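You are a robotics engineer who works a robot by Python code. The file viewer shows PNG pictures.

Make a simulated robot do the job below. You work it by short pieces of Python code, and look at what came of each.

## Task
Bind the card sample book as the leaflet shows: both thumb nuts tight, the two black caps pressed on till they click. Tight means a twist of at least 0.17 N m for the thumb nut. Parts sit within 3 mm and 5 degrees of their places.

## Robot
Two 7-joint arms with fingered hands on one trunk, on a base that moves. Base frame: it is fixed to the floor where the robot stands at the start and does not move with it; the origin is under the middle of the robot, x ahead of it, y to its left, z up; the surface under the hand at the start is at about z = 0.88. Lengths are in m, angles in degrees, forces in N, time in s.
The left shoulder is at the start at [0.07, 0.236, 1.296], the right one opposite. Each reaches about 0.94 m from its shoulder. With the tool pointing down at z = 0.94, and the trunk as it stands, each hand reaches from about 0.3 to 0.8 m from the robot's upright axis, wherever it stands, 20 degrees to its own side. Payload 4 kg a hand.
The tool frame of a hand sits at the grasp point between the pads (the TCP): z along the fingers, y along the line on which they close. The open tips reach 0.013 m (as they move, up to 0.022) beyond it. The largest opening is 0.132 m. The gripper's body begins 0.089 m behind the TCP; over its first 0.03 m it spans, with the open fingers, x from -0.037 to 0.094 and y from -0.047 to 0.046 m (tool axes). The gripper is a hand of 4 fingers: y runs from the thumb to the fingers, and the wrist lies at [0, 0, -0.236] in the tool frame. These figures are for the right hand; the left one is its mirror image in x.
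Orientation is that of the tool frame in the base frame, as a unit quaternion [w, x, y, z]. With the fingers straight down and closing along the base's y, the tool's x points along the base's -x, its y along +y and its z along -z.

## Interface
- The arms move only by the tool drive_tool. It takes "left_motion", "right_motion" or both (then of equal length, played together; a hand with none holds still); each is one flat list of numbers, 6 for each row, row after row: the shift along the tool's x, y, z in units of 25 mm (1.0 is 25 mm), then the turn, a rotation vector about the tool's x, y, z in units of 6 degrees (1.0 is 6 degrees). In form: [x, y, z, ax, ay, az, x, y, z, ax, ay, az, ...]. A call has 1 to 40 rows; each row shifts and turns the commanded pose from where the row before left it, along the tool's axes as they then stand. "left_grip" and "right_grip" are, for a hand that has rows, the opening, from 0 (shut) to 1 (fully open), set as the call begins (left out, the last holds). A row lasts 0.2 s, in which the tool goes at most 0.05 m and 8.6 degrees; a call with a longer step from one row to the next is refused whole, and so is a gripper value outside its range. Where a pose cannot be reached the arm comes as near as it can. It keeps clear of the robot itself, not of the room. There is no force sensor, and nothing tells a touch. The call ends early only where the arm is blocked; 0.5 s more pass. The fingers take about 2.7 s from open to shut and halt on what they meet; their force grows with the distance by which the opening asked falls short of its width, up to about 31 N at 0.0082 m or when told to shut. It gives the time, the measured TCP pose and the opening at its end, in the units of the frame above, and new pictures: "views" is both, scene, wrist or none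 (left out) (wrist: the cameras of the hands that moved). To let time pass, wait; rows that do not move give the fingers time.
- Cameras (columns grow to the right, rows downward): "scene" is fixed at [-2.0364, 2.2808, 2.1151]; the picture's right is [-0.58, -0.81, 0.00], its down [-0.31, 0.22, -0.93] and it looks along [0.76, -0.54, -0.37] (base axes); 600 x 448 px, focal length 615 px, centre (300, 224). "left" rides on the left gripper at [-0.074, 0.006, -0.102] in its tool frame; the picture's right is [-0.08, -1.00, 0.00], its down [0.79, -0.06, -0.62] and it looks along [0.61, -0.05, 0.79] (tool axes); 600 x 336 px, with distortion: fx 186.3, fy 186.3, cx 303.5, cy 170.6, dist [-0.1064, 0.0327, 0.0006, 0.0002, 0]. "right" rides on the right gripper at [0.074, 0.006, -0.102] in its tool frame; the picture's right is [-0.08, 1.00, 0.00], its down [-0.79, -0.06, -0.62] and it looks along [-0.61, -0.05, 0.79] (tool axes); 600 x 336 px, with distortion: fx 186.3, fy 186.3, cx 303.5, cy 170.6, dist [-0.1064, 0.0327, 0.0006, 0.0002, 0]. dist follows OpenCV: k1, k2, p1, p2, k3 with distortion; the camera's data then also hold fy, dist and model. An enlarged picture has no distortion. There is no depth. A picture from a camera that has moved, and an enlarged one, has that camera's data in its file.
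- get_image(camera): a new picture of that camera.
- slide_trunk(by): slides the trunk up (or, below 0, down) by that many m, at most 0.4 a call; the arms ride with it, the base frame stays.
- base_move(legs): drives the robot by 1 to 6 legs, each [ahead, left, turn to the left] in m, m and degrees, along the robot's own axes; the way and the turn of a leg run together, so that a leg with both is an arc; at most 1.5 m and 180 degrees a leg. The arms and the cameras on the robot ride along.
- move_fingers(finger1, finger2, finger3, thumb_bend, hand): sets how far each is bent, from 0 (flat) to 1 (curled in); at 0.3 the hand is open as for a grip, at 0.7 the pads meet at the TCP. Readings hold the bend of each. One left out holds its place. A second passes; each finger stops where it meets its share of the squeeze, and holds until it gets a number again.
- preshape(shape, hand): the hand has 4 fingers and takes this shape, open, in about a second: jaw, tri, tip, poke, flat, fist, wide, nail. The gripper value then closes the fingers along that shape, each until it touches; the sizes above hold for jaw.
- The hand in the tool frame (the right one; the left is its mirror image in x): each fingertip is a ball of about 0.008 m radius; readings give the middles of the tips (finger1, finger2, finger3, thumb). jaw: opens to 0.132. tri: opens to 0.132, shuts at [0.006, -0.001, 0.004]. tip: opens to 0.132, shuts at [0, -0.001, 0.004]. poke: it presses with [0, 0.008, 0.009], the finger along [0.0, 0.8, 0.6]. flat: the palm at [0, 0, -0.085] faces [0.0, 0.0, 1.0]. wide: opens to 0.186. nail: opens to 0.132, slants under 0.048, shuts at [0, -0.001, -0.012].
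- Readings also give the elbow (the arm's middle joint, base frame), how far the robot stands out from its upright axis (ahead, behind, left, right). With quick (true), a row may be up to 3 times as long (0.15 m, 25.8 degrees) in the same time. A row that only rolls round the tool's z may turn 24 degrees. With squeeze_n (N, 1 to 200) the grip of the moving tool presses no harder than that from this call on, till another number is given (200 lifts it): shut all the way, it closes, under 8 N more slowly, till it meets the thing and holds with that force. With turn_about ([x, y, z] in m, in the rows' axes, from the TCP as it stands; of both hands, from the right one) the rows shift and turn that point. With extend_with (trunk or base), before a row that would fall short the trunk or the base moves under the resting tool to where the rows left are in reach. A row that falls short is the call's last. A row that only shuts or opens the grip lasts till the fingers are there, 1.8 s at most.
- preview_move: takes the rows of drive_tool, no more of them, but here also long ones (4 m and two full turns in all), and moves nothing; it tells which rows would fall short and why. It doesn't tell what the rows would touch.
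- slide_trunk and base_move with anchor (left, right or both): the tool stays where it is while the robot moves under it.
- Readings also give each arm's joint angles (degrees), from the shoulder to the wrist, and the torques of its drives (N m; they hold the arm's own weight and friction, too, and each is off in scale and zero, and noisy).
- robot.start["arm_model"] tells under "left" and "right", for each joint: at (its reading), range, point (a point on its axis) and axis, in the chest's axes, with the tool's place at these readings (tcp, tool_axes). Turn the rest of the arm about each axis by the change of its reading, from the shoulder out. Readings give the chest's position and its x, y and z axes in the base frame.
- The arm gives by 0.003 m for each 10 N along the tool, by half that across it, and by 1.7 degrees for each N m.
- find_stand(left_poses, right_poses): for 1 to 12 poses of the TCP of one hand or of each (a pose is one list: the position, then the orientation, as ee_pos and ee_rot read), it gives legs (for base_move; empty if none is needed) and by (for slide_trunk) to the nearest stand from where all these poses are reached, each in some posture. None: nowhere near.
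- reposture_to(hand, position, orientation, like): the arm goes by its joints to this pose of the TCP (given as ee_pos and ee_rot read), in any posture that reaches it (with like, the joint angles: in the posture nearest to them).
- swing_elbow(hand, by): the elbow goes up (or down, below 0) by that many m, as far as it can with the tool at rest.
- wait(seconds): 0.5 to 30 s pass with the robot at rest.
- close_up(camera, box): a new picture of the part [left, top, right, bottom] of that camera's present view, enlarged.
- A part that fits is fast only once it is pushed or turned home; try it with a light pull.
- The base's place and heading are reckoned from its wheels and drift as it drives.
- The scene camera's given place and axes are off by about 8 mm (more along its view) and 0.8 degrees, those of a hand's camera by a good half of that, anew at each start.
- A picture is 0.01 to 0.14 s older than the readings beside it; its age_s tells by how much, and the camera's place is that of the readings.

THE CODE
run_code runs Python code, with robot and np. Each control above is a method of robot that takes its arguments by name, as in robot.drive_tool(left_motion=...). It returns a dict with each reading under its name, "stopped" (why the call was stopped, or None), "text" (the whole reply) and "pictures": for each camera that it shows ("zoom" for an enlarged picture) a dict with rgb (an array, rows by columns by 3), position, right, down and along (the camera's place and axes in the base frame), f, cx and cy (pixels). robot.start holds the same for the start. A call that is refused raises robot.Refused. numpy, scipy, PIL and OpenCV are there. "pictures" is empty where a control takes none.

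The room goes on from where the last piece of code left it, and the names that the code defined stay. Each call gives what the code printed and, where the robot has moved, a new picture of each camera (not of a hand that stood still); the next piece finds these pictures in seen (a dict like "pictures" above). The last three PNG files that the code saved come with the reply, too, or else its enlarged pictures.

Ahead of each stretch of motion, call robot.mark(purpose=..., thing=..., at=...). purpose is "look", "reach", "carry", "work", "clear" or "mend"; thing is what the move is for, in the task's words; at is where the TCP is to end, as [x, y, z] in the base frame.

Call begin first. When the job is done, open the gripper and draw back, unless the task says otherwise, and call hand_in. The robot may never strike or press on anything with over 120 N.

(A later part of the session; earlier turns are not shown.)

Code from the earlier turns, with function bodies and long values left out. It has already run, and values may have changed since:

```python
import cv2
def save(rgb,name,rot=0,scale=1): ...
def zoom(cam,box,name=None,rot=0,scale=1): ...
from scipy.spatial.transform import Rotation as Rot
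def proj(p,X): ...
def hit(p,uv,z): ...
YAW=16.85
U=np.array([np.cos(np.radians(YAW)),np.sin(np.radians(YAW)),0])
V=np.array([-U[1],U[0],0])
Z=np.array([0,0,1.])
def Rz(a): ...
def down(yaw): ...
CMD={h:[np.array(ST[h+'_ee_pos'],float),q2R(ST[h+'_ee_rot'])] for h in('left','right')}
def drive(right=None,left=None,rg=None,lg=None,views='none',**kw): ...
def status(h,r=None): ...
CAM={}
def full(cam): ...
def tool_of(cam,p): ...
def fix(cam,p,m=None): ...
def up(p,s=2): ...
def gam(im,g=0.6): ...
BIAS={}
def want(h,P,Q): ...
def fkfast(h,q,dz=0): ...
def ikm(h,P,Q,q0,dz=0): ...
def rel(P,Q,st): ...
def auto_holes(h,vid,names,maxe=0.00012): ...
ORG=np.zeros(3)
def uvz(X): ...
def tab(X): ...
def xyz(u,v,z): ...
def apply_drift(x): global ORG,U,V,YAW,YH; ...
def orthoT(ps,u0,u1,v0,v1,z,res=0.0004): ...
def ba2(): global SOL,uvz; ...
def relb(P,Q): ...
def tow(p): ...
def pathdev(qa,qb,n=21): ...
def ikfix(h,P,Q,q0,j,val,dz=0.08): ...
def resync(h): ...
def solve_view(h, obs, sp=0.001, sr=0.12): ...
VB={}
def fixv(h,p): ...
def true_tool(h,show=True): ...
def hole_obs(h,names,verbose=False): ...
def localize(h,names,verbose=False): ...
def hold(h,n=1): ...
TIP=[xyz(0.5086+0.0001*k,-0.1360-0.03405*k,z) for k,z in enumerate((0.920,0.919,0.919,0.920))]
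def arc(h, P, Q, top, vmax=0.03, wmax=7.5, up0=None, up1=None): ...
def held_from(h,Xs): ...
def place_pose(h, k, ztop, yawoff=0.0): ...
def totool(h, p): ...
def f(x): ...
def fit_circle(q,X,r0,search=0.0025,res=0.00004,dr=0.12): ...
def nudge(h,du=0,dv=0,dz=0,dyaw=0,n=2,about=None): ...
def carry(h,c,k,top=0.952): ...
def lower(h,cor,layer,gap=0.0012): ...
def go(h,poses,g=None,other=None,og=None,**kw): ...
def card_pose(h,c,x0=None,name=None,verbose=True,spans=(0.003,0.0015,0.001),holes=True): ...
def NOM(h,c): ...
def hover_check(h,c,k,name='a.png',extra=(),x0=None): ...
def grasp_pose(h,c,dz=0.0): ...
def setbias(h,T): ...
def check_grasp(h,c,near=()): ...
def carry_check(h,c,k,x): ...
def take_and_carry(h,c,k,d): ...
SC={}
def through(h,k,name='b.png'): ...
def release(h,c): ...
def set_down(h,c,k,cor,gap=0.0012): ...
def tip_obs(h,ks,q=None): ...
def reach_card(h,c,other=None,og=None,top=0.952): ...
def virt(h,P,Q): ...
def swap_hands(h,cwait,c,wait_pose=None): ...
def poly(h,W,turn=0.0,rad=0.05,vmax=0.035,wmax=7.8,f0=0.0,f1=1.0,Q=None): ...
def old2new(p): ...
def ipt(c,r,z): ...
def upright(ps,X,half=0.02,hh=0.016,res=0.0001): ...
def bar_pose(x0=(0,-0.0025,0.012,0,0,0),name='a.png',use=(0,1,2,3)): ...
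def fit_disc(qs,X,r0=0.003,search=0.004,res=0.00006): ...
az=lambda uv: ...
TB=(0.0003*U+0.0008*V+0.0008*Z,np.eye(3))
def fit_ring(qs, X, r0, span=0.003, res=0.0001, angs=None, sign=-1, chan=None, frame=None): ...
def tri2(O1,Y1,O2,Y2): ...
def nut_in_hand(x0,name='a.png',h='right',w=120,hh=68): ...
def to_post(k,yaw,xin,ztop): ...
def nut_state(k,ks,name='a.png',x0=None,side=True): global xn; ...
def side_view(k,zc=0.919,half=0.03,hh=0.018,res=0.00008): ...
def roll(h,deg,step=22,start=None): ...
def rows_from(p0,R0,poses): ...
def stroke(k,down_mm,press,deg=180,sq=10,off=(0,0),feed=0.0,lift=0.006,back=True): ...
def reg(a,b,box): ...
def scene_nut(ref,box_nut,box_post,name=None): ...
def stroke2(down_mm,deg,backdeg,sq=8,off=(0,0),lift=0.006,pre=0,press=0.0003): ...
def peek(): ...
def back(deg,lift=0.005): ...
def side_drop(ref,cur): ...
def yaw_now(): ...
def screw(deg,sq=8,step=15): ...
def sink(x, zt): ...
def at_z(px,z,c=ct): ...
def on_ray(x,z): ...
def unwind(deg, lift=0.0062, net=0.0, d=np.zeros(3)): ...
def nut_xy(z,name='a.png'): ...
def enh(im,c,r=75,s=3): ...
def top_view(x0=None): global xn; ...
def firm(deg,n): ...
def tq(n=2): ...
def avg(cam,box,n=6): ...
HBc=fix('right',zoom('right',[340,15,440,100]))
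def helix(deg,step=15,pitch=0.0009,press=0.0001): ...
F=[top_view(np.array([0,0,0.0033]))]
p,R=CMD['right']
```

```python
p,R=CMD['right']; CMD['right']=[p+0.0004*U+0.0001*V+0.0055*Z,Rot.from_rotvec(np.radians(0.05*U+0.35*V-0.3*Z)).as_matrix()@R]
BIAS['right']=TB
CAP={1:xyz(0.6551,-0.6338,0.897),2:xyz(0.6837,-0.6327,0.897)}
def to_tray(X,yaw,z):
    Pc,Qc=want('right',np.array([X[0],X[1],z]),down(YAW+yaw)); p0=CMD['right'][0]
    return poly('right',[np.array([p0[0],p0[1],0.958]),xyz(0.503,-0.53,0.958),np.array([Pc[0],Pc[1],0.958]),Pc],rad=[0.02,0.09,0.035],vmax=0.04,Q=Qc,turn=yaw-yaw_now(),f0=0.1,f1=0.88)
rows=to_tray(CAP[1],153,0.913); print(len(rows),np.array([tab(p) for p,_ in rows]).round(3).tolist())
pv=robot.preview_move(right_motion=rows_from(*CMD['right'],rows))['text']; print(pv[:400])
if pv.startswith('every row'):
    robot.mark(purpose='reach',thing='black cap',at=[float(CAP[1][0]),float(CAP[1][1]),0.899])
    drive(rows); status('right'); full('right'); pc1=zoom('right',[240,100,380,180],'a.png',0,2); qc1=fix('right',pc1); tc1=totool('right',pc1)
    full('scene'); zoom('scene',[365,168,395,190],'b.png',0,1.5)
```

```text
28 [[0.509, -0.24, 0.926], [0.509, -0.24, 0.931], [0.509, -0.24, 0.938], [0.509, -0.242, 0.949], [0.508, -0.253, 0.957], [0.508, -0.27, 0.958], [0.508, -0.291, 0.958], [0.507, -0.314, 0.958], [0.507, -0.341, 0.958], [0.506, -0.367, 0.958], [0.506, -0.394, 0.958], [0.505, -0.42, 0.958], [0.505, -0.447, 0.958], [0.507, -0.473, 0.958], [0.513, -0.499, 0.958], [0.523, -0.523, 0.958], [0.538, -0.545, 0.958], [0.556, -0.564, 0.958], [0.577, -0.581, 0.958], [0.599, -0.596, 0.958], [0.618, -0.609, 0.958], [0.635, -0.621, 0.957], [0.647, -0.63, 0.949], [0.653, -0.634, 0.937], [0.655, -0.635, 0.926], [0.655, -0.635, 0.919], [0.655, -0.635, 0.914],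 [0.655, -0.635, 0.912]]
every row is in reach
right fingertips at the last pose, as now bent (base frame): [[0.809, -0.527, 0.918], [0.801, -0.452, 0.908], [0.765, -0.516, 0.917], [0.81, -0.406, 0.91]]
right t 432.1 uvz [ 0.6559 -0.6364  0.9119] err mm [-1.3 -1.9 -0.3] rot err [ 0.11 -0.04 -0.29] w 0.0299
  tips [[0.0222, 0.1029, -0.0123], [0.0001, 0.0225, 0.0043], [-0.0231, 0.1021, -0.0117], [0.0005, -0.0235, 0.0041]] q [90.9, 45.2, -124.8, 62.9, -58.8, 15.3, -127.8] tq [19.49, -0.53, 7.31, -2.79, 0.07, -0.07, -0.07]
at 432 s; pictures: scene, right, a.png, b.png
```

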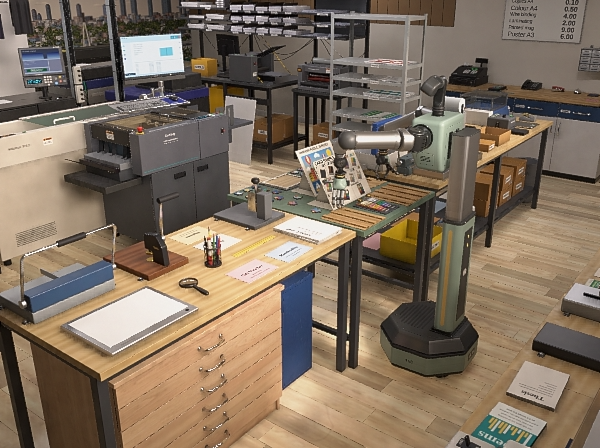

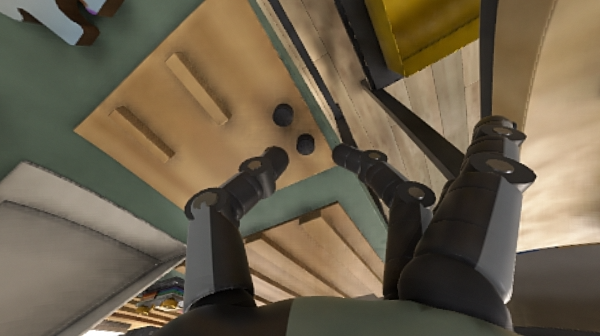

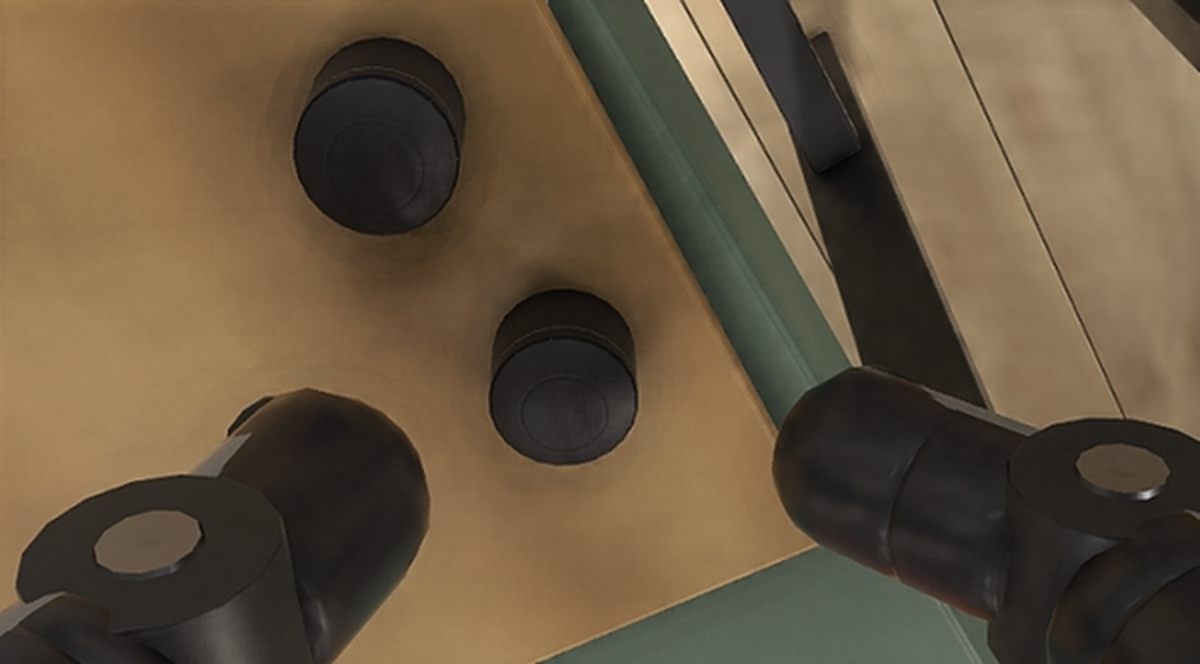

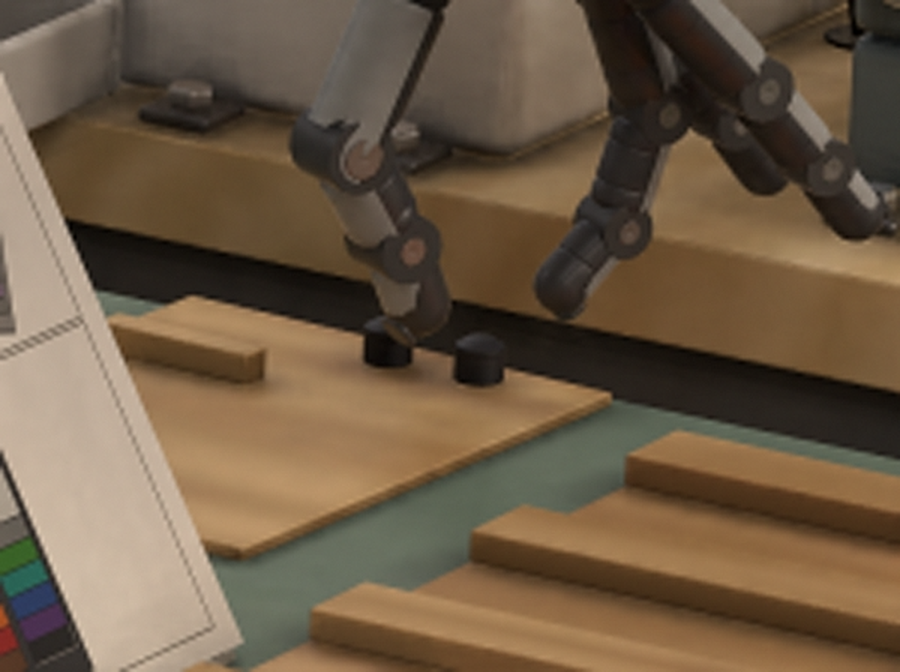

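```python
P,R=tool_of('right',CAM['right']); print('tcp',tab(P)); zt=P[2]-0.885; print('tray at tool z',zt)
f2=lambda px,z: hit(tc1,np.array(px,float)/2,z)*1000
for h in (0.007,0.008,0.009,0.010):
    z=zt-h; a,b,c,d=[f2(px,z) for px in ((489,400),(638,400),(563,336),(564,464))]
    print(h,'rim centre',((c+d)/2).round(2)[0],((a+b)/2).round(2)[1],'dia',np.linalg.norm(a-b).round(2),np.linalg.norm(c-d).round(2),'rim far x',c[0].round(2),'base far x',f2((562,289),zt)[0].round(2))
for h in (0.010,0.011,0.012):
    z=zt-h; a,b,c,d=[f2(px,z) for px in ((520,414),(608,414),(564,376),(564,452))]; print(h,'top centre',((c+d)/2).round(2),'dia',np.linalg.norm(a-b).round(2))
q=fix('right',CAM['right'])
for z in (0.86,0.88,0.9): print(z,[tab(hit(q,np.array(px,float),z)).round(3)[:2] for px in ((497,10),(493,100),(535,10),(520,100))])
```

```text
tcp [ 0.65306583 -0.63520846  0.91257236]
tray at tool z 0.027572358711749567
0.007 rim centre -1.33 -3.04 dia 14.25 14.16 rim far x 5.73 base far x 7.01
0.008 rim centre -0.74 -2.99 dia 14.14 14.04 rim far x 6.27 base far x 7.01
0.009 rim centre -0.14 -2.95 dia 14.02 13.93 rim far x 6.81 base far x 7.01
0.01 rim centre 0.45 -2.91 dia 13.91 13.82 rim far x 7.35 base far x 7.01
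0.01 top centre [-0.93 -2.97 17.57] dia 8.27
0.011 top centre [-0.32 -2.92 16.57] dia 8.2
0.012 top centre [ 0.28 -2.88 15.57] dia 8.13
0.86 [array([ 0.662, -0.785]), array([ 0.595, -0.786]), array([ 0.649, -0.804]), array([ 0.583, -0.806])]
0.88 [array([ 0.669, -0.77 ]), array([ 0.61 , -0.772]), array([ 0.657, -0.787]), array([ 0.6  , -0.789])]
0.9 [array([ 0.676, -0.756]), array([ 0.626, -0.757]), array([ 0.666, -0.77 ]), array([ 0.617, -0.771])]
at 432 s; pictures: none, as the robot has not moved
```

```python
def cap_in_hand(x0,name='a.png',h='right',r=0.007):
    # centre of the cap's rim in the tool frame at the given height; the near half of the outline is the rim itself
    full(h); ct=totool(h,CAM[h]); c=proj(ct,np.array(x0)); pz=zoom(h,[int(c[0]-50),int(c[1]-28),int(c[0]+50),int(c[1]+28)])
    q=totool(h,pz); F=np.diag([1,-1,-1.]); Tm=np.array([U,V,Z]).T; qq=dict(q); qq['position']=ORG+Tm@F@q['position']
    for a in('right','down','along'): qq[a]=Tm@F@q[a]
    X=ORG+Tm@F@np.array(x0,float); t=tab(X); hf=0.016; res=0.00007
    im=orthoT([qq],t[0]-hf,t[0]+hf-1e-9,t[1]-hf,t[1]+hf-1e-9,X[2],res); v=gam(im,0.5).copy(); n=v.shape[0]
    cv2.circle(v,(n//2,n//2),int(r/res),(0,255,0),1); cv2.drawMarker(v,(n//2,n//2),(0,255,0),cv2.MARKER_CROSS,10,1)
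    im=gam(up(pz,1.36),0.55); im=cv2.resize(im,(int(im.shape[1]*n/im.shape[0]),n)); out=np.hstack([im,v])
    if name: save(out,name)
    return out
p,Rc=CMD['right']; d=Rc@np.array([0.0001,-0.0029,0]); d[2]=0
drive([(p+d*0.7-0.003*Z,Rc),(p+d-0.008*Z,Rc),(p+d-0.012*Z,Rc),(p+d-0.0133*Z,Rc)]); status('right')
cap_in_hand([0,0,0.0049]); P,R=tool_of('right',CAM['right']); print(tab(P))
full('scene'); zoom('scene',[365,168,395,190],'b.png',0,1.5)
```

```text
right t 433.3 uvz [ 0.6573 -0.6327  0.9006] err mm [-1.4 -0.8  1.7] rot err [ 0.11 -0.04 -0.29] w 0.0299
  tips [[0.0222, 0.1029, -0.0123], [0.0001, 0.0225, 0.0043], [-0.0231, 0.1021, -0.0117], [0.0005, -0.0235, 0.0041]] q [89.1, 44.0, -124.7, 61.3, -57.6, 15.5, -127.6] tq [19.15, 0.81, 6.89, -3.07, 0.25, 0.0, -0.12]
[ 0.65470562 -0.63034526  0.90007545]
at 433 s; pictures: scene, right, a.png, b.png
```

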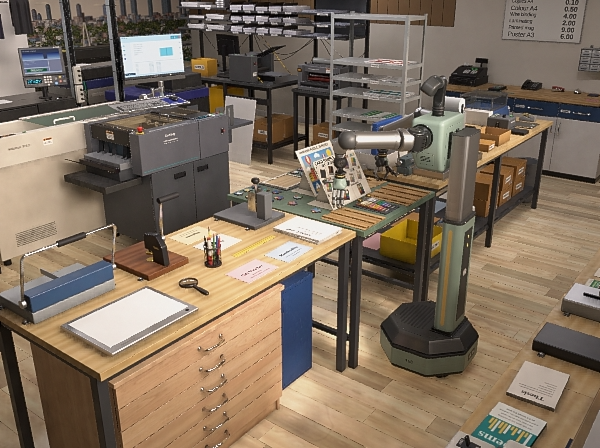

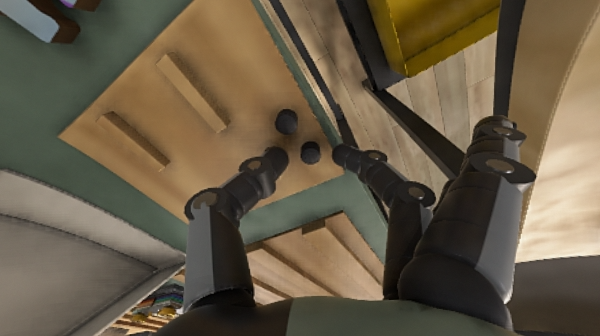

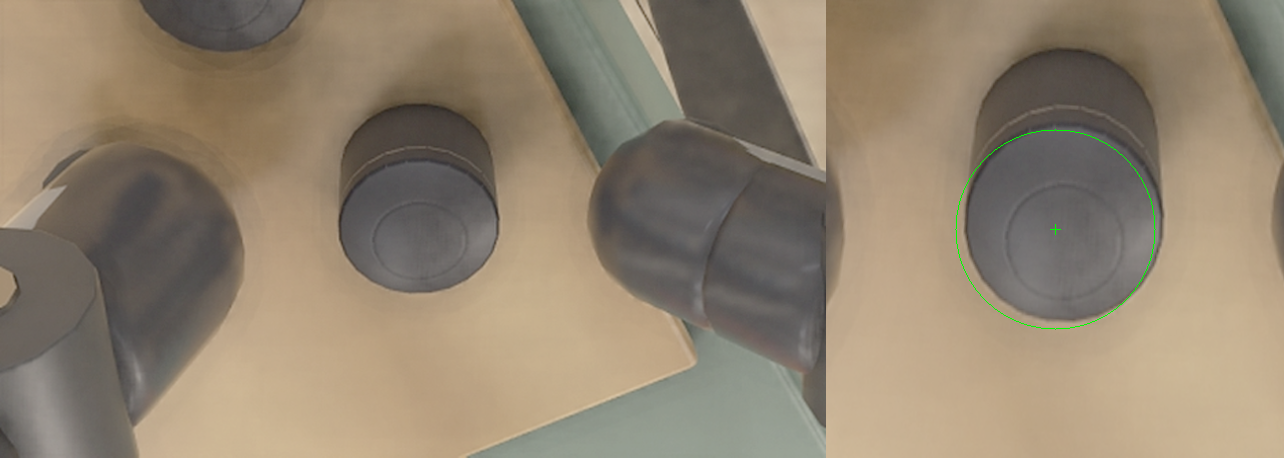

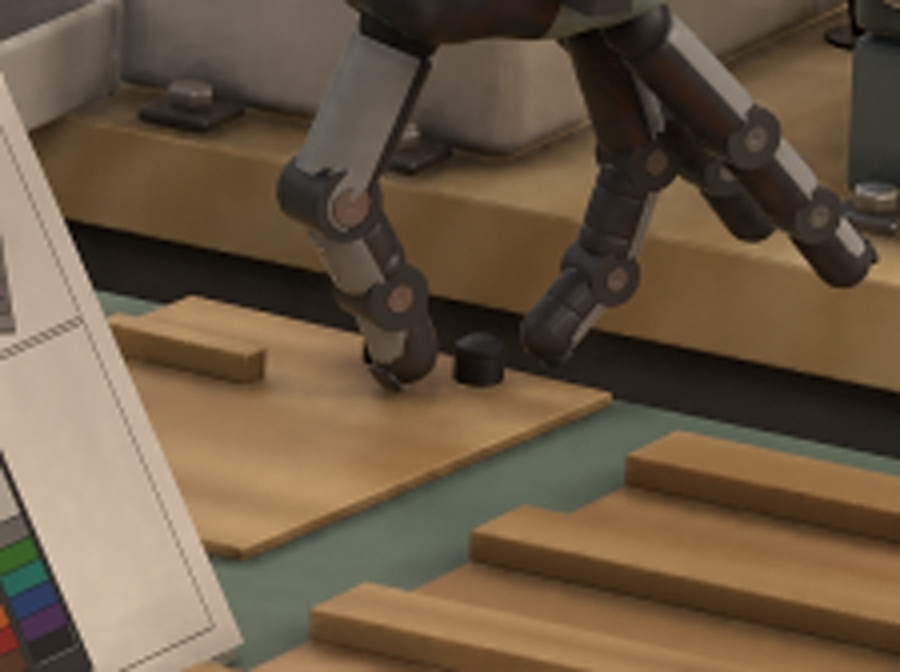

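```python
p,Rc=CMD['right']; d=Rc@np.array([0.0,0.0004,0]); d[2]=0
drive([(p+d-0.0010*Z,Rc)]); A0=cap_in_hand([0,0,0.0049],None)
r=drive(hold('right',1),rg=0.0,squeeze_n=8); status('right'); A1=cap_in_hand([0,0,0.0049],None)
robot.mark(purpose='carry',thing='black cap',at=[float(TIP[1][0]),float(TIP[1][1]),0.924])
if 0.008<r['right_gripper_width']<0.016:
    drive(nudge('right',dz=0.016,n=2)); status('right')
A2=cap_in_hand([0,0,0.0049],'c.png'); n=A0.shape[0]; save(np.hstack([A[:,-n:] for A in (A0,A1,A2)]),'a.png')
full('scene'); zoom('scene',[365,166,395,188],'b.png',0,1.5)
```

```text
right t 435.6 uvz [ 0.657  -0.6329  0.8986] err mm [-1.4 -0.6  0.7] rot err [ 0.11 -0.04 -0.29] w 0.0117
  tips [[0.0232, 0.095, -0.005], [-0.0002, 0.0131, 0.0041], [-0.0231, 0.0945, -0.0045], [-0.0001, -0.0131, 0.0029]] q [89.0, 44.0, -124.7, 61.2, -57.5, 15.5, -127.7] tq [19.68, 0.97, 6.99, -2.77, 0.16, -0.02, -0.11]
right t 436.4 uvz [ 0.6556 -0.6334  0.9148] err mm [-2.8 -1.1  0.9] rot err [ 0.11 -0.04 -0.4 ] w 0.0117
  tips [[0.0233, 0.0828, 0.002], [-0.0002, 0.0131, 0.0041], [-0.0234, 0.0787, 0.0033], [-0.0001, -0.0131, 0.0029]] q [91.0, 45.1, -124.5, 63.0, -59.1, 15.2, -127.6] tq [19.52, -0.12, 6.73, -3.25, 0.06, 0.1, -0.15]
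at 436 s; pictures: scene, right, c.png, a.png, b.png
```

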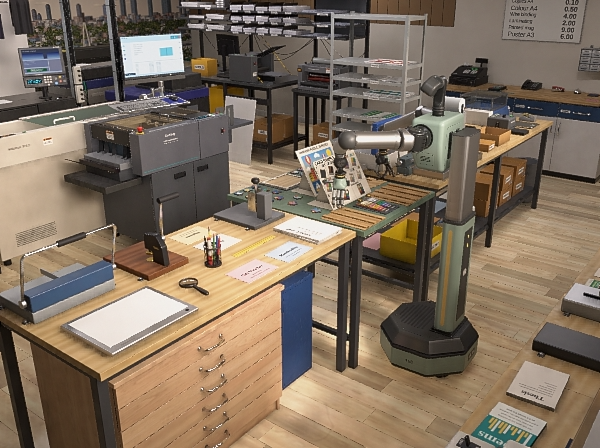

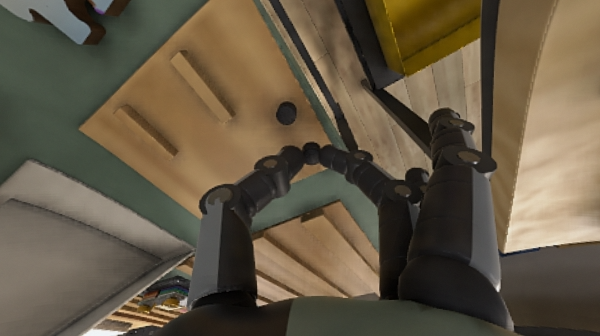

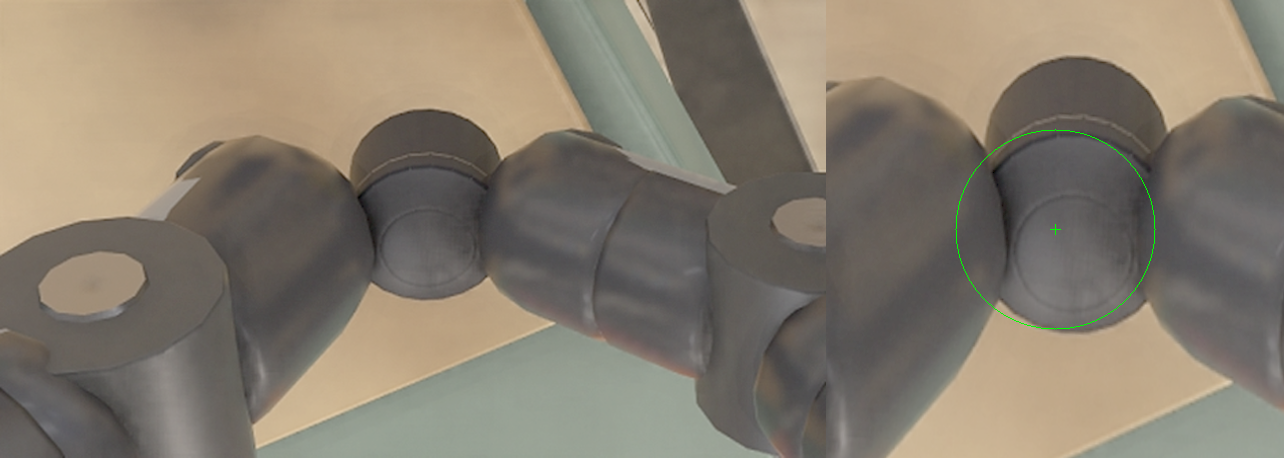

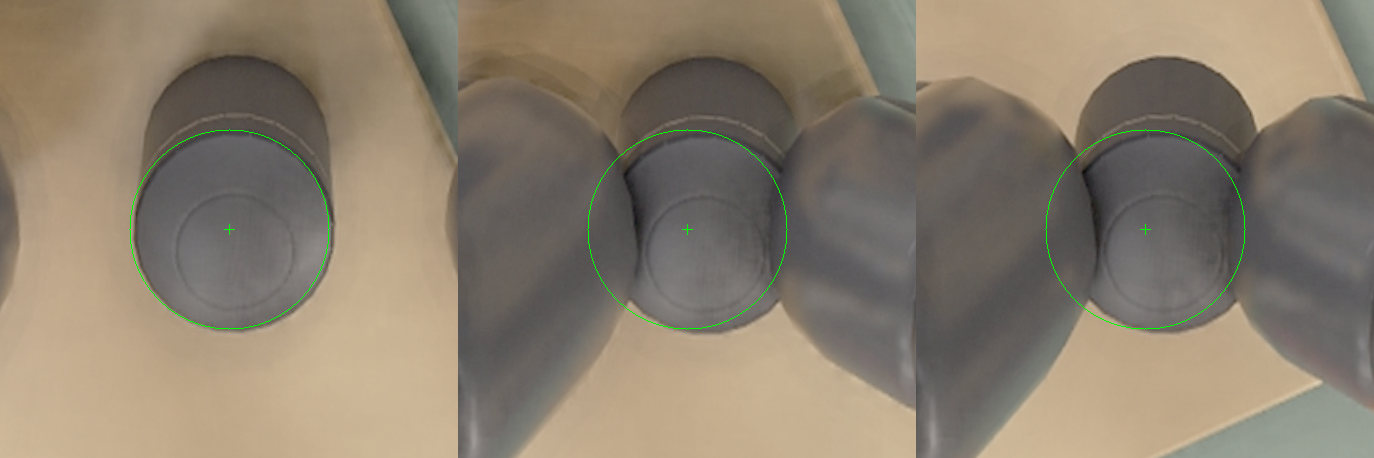

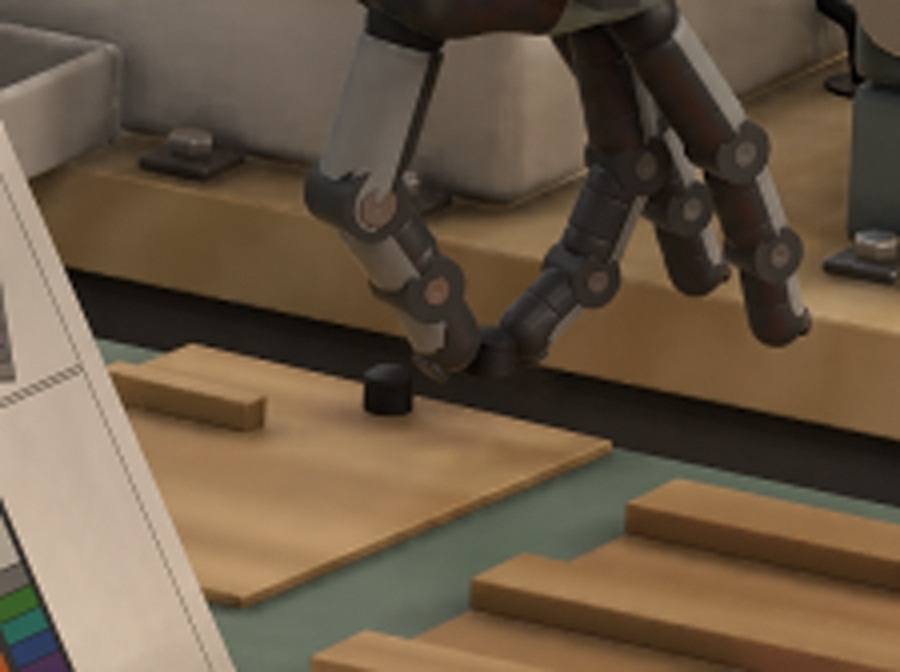

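```python
xc=np.array([-0.00025,0.0013,0.0046])
BIAS['right']=(-0.0020*U+0.0011*V+0.0013*Z,np.eye(3))
def to_post2(k,yaw,xin,ztop):
    Q=down(YAW+yaw); M=TIP[k].copy(); M[2]=ztop; Pc,Qc=want('right',M-Q@xin,Q); p0=CMD['right'][0]
    return poly('right',[np.array([p0[0],p0[1],0.958]),xyz(0.503,-0.53,0.958),np.array([Pc[0],Pc[1],0.958]),Pc],rad=[0.03,0.09,0.02],vmax=0.038,Q=Qc,turn=yaw-yaw_now(),f0=0.1,f1=0.85)
rows=to_post2(1,90,xc,0.9315); print(len(rows)); print(np.array([tab(p) for p,_ in rows]).round(3).tolist())
pv=robot.preview_move(right_motion=rows_from(*CMD['right'],rows))['text']; print(pv[:200])
def cap_state(k,ks,zc=0.919):
    A=cap_in_hand(xc,'a.png'); obs=[]
    for kk in ks:
        o,_=tip_obs('right',kk); obs+=[x for x,j in zip(o,kk) if SC[j]>0.35]
    if obs:
        VB['right'],e=solve_view('right',obs,sp=0.001,sr=0.1); P,R=true_tool('right'); print('rms',round(e,2),'cap rim - tip',(uvz(P+R@xc-TIP[k])*1000).round(2))
    s=side_view(k,zc); save(s,'b.png'); full('scene'); zoom('scene',[353,186,377,204],'c.png',0,2); return s
if pv.startswith('every row'):
    drive(rows); status('right'); cap_state(1,[[2]])
```

```text
22
[[0.656, -0.632, 0.917], [0.656, -0.632, 0.925], [0.655, -0.632, 0.939], [0.645, -0.625, 0.955], [0.624, -0.611, 0.958], [0.599, -0.594, 0.958], [0.568, -0.573, 0.958], [0.541, -0.548, 0.958], [0.521, -0.516, 0.958], [0.509, -0.481, 0.958], [0.505, -0.444, 0.958], [0.506, -0.407, 0.958], [0.507, -0.369, 0.958], [0.508, -0.332, 0.958], [0.509, -0.294, 0.958], [0.51, -0.258, 0.958], [0.511, -0.227, 0.958], [0.511, -0.201, 0.958], [0.512, -0.181, 0.956], [0.512, -0.172, 0.946], [0.512, -0.171, 0.938], [0.512, -0.171, 0.935]]
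every row is in reach
right fingertips at the last pose, as now bent (base frame): [[0.468, -0.067, 0.932], [0.53, -0.026, 0.931], [0.46, -0.022, 0.931], [0.555, -0.019, 0.932]]
right t 441.8 uvz [ 0.5144 -0.1703  0.9331] err mm [-0.   1.1 -1.7] rot err [ 0.   -0.57 -0.51] w 0.0117
  tips [[0.0232, 0.0818, 0.0031], [-0.0002, 0.0131, 0.0041], [-0.0234, 0.0787, 0.0033], [-0.0001, -0.0131, 0.0029]] q [88.2, 6.8, -109.3, 90.8, -70.4, -2.8, -2.7] tq [19.43, 0.27, 9.45, 0.24, 0.23, 0.03, -0.15]
tip 2 [ 1.68 -1.76] r 1.18 sc 0.59
right true tcp [ 0.5121 -0.1689  0.9346] bias [ 0.06  2.49 -0.22] [ 0.08 -0.55 -0.54] tilt [  0.5   -0.37 -90.54] | view corr [-1.65  1.61  0.31] [0.02 0.01 0.  ]
rms 0.04 cap rim - tip [ 2.11  1.41 10.97]
at 442 s; pictures: scene, right, a.png, b.png, c.png
```

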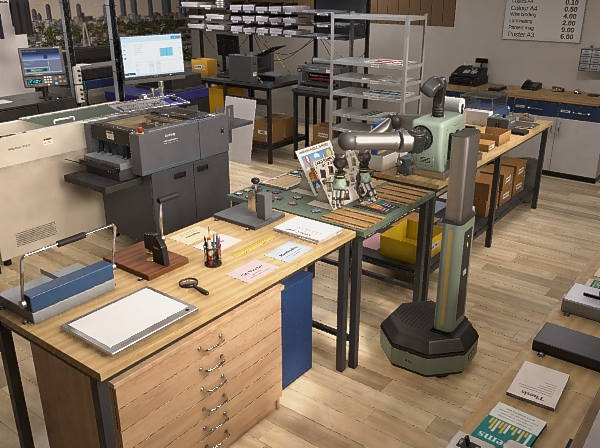

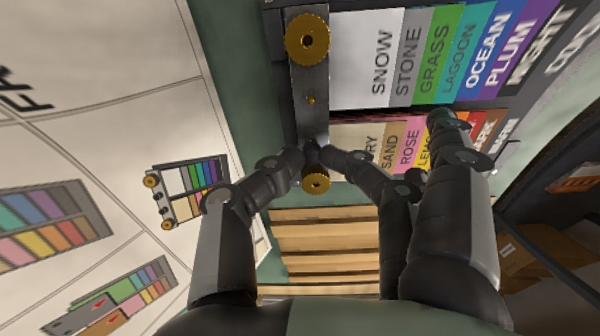

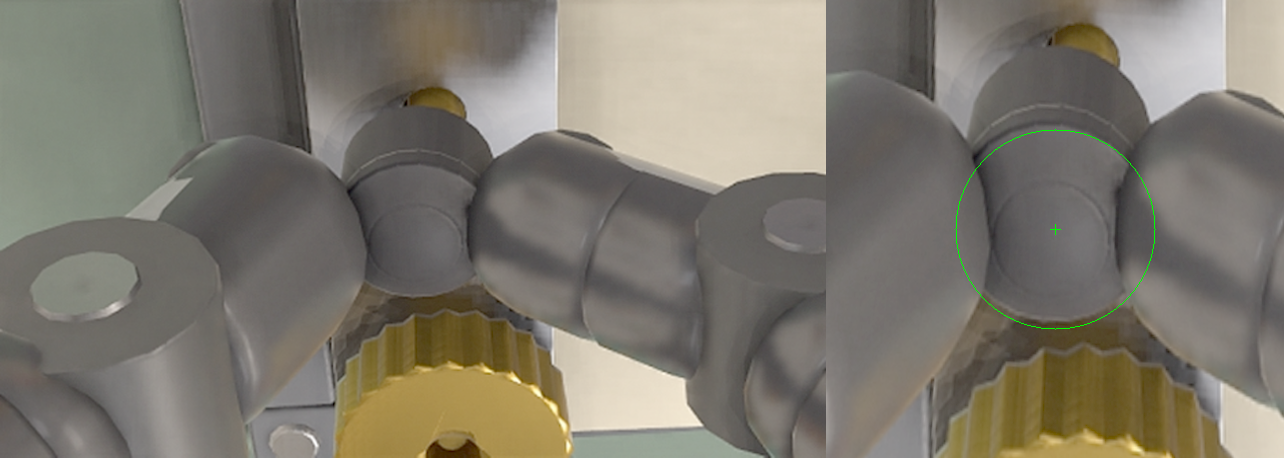

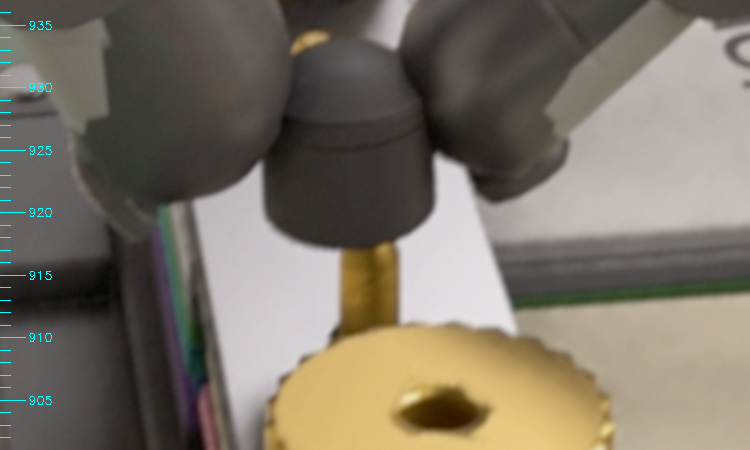

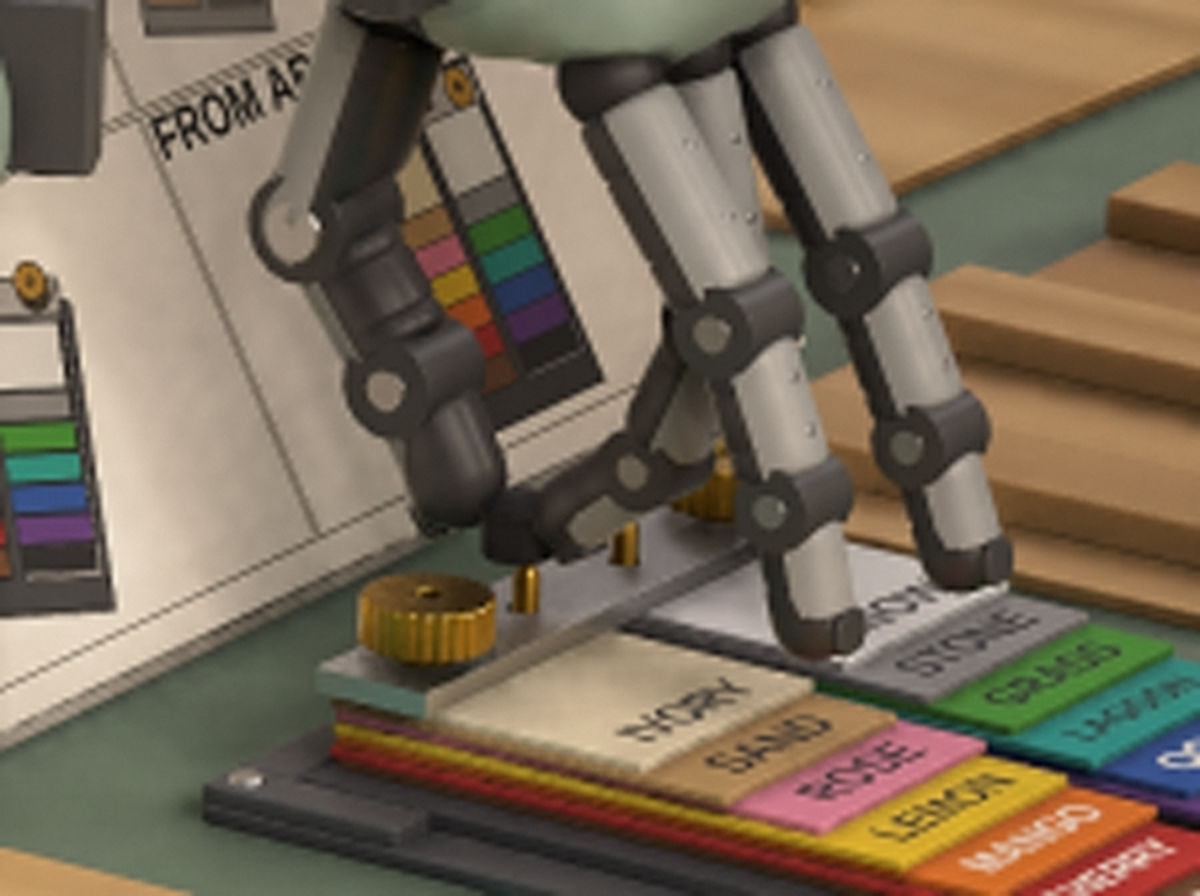

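```python
p,Rc=CMD['right']; d=-0.0018*U-0.0010*V; Q=Rot.from_rotvec(np.radians(0.4)*V).as_matrix()@Rc
drive([(p+d,Q),(p+d-0.0005*Z,Q)]); status('right'); cap_state(1,[[2]])
```

```text
right t 442.3 uvz [ 0.5121 -0.1728  0.9345] err mm [-0.5 -0.5  0.2] rot err [ 0.04 -0.08 -0.51] w 0.0117
  tips [[0.0232, 0.0818, 0.0031], [-0.0002, 0.0131, 0.0041], [-0.0234, 0.0787, 0.0033], [-0.0001, -0.0131, 0.0029]] q [88.2, 7.0, -109.1, 90.6, -70.5, -2.0, -3.0] tq [19.21, 1.15, 9.52, -0.17, 0.11, -0.01, -0.1]
tip 2 [ 0.4  -1.24] r 1.18 sc 0.6
right true tcp [ 0.5107 -0.1698  0.935 ] bias [0.47 2.65 0.65] [ 0.07 -0.28 -0.45] tilt [-4.000e-02  1.500e-01 -9.045e+01] | view corr [-0.38  1.11  0.27] [0.02 0.01 0.  ]
rms 0.03 cap rim - tip [ 0.66  0.57 11.36]
at 442 s; pictures: scene, a.png, b.png, c.png
```

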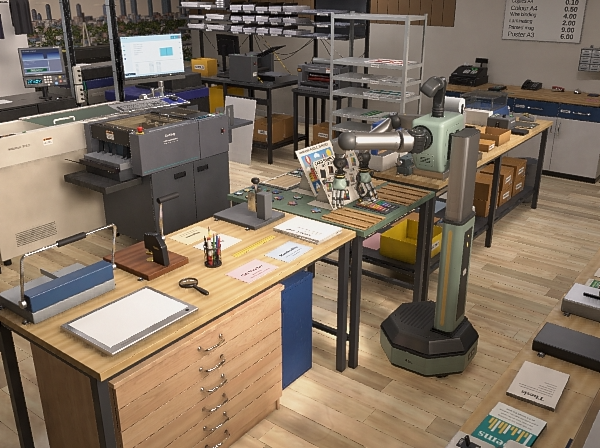

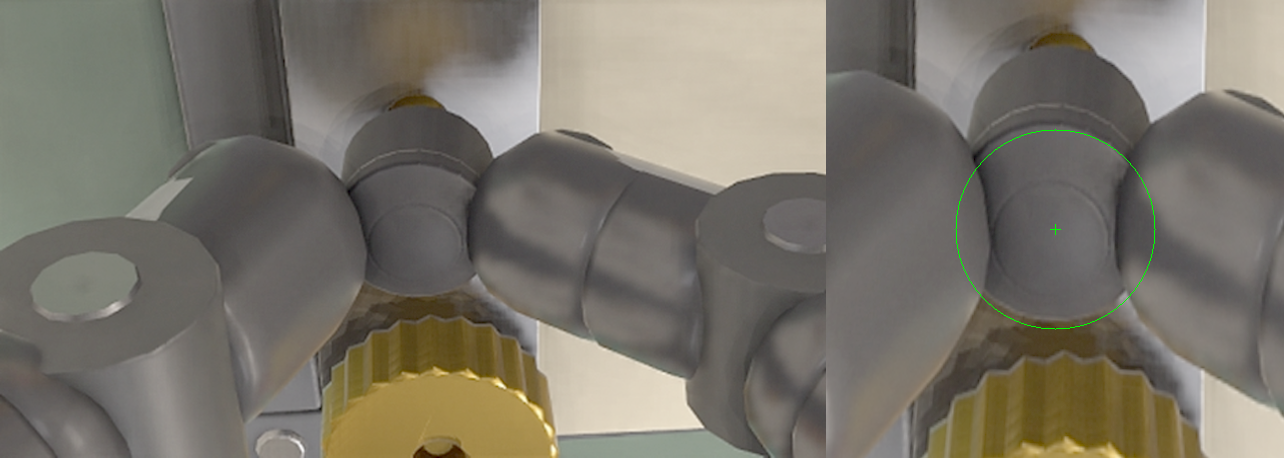

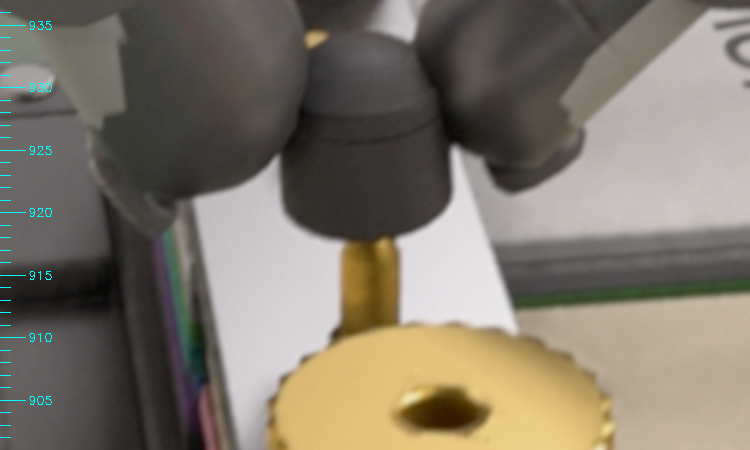

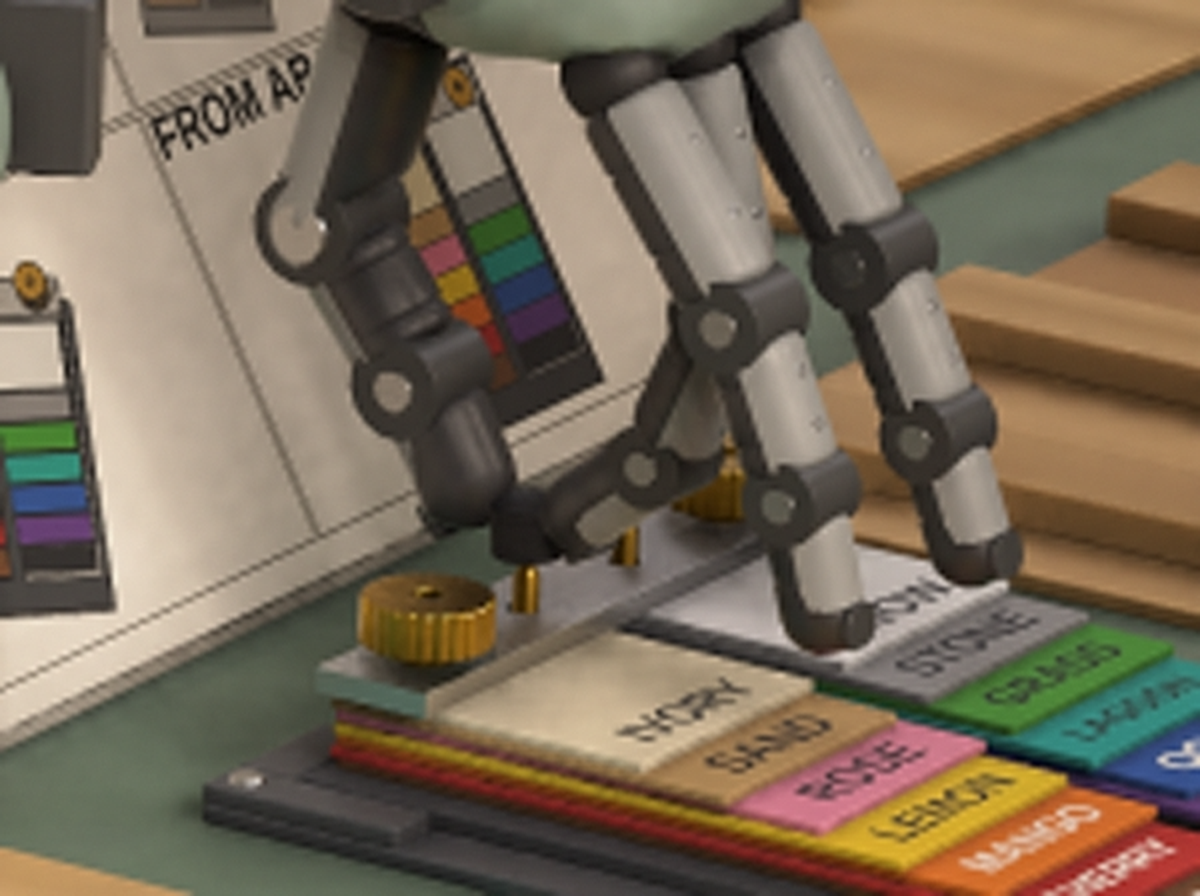

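```python
p,Rc=CMD['right']; d=-0.0001*U
drive([(p+d-0.002*Z,Rc),(p+d-0.005*Z,Rc),(p+d-0.0075*Z,Rc),(p+d-0.009*Z,Rc)]); status('right'); sc1=cap_state(1,[[2]])
```

```text
right t 443.3 uvz [ 0.5112 -0.1725  0.9264] err mm [-1.3 -0.2  1.1] rot err [ 0.13 -0.01 -0.51] w 0.0117
  tips [[0.0232, 0.0818, 0.0031], [-0.0002, 0.0131, 0.0041], [-0.0234, 0.0787, 0.0033], [-0.0001, -0.0131, 0.0029]] q [87.3, 6.9, -109.7, 90.0, -69.9, -2.6, -3.6] tq [18.26, 1.18, 8.54, -0.22, -0.1, 0.05, -0.1]
tip 2 [-0.84 -1.88] r 1.18 sc 0.59
right true tcp [ 0.5102 -0.1699  0.9265] bias [0.07 2.46 1.21] [ 0.19 -0.13 -0.47] tilt [-6.000e-02  3.700e-01 -9.047e+01] | view corr [0.81 1.74 0.29] [ 0.02 -0.01 -0.  ]
rms 0.03 cap rim - tip [0.15 0.39 2.92]
at 443 s; pictures: scene, right, a.png, b.png, c.png
```

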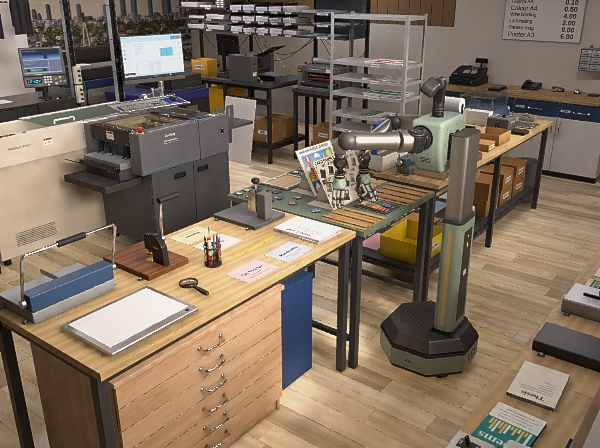

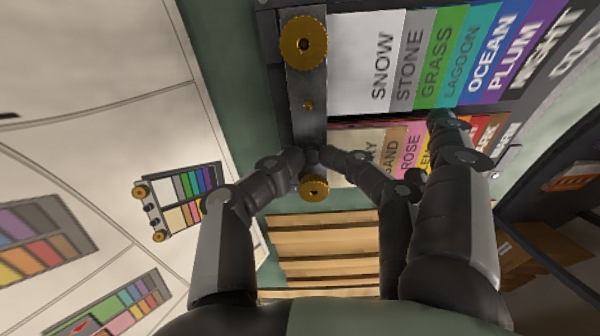

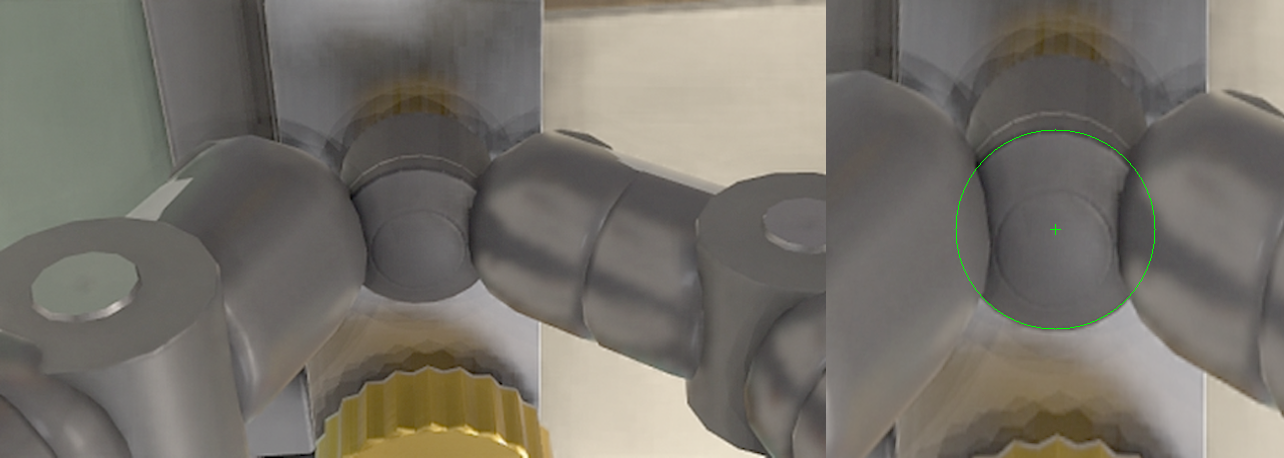

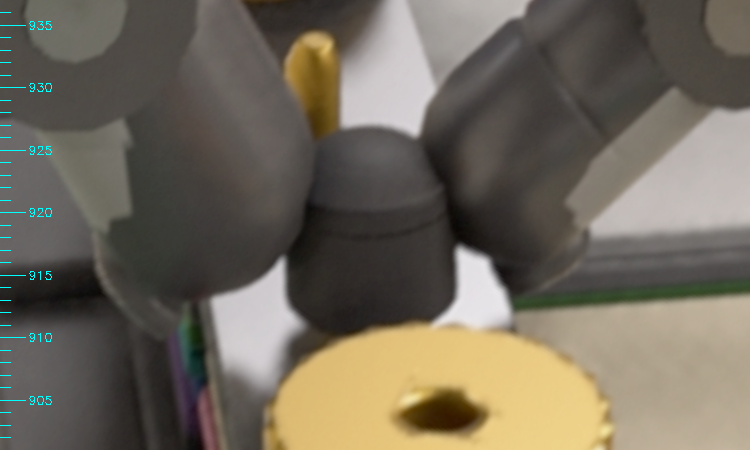

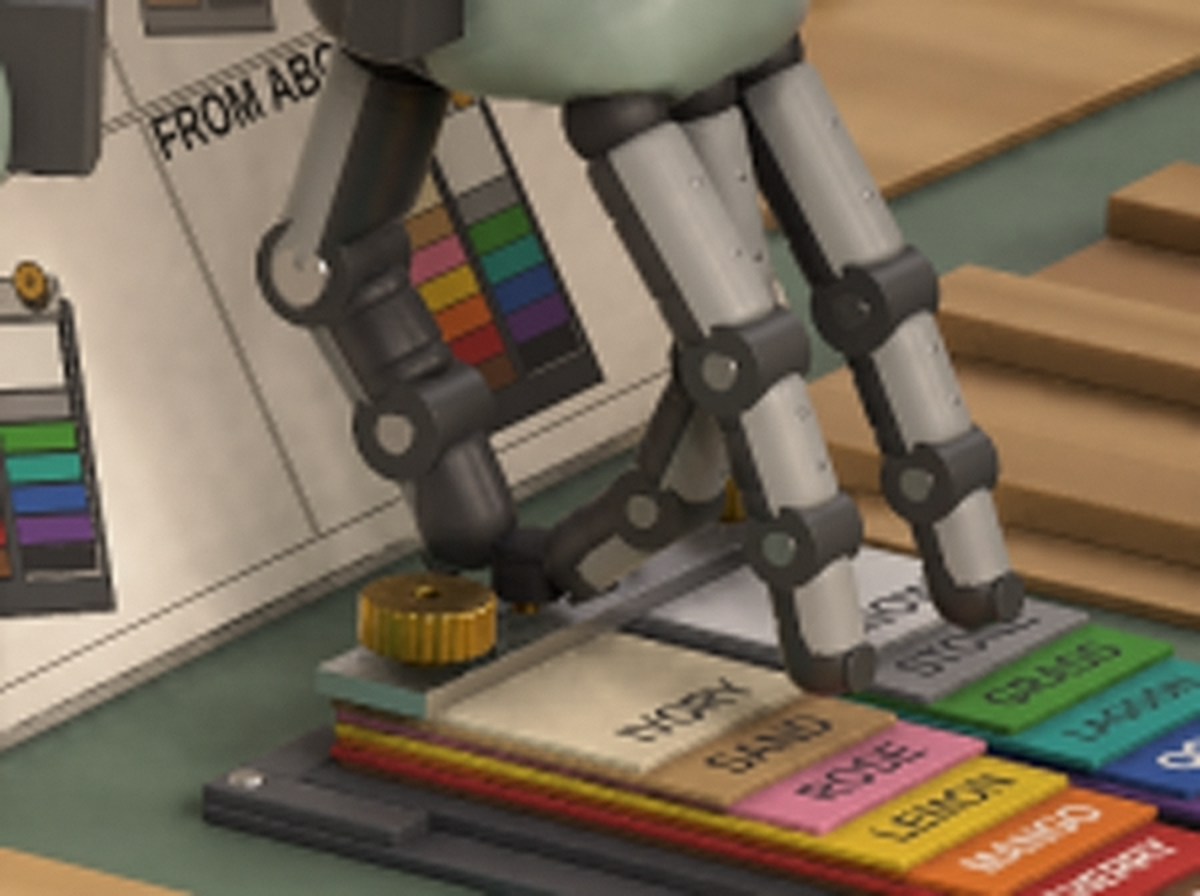

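```python
robot.mark(purpose='work',thing='black cap',at=[float(TIP[1][0]),float(TIP[1][1]),0.931])
p,Rc=CMD['right']; d=-0.0017*U
drive(hold('right',1),rg=0.022/0.132)
drive([(p+0.006*Z,Rc),(p+d+0.0115*Z,Rc),(p+d+0.013*Z,Rc)]); s_open=side_view(1,0.922)
drive(hold('right',1),rg=0.0,squeeze_n=31); status('right')
s_shut=side_view(1,0.922); save(np.hstack([s_open[:,:600],s_shut[:,:600]]),'b.png'); full('scene'); zoom('scene',[353,186,377,204],'c.png',0,2)
```

```text
right t 447.3 uvz [ 0.5108 -0.1728  0.9386] err mm [ 0.  -0.5  0.3] rot err [ 0.04 -0.08 -0.51] w 0.0002
  tips [[0.0223, 0.0993, -0.0097], [0.0, 0.0045, 0.0057], [-0.0227, 0.0981, -0.0075], [0.0003, -0.0064, 0.003]] q [87.9, 7.1, -109.1, 90.8, -70.5, -2.4, -3.0] tq [19.2, 0.07, 9.74, -0.18, 0.13, 0.08, -0.05]
at 447 s; pictures: scene, right, b.png, c.png
```

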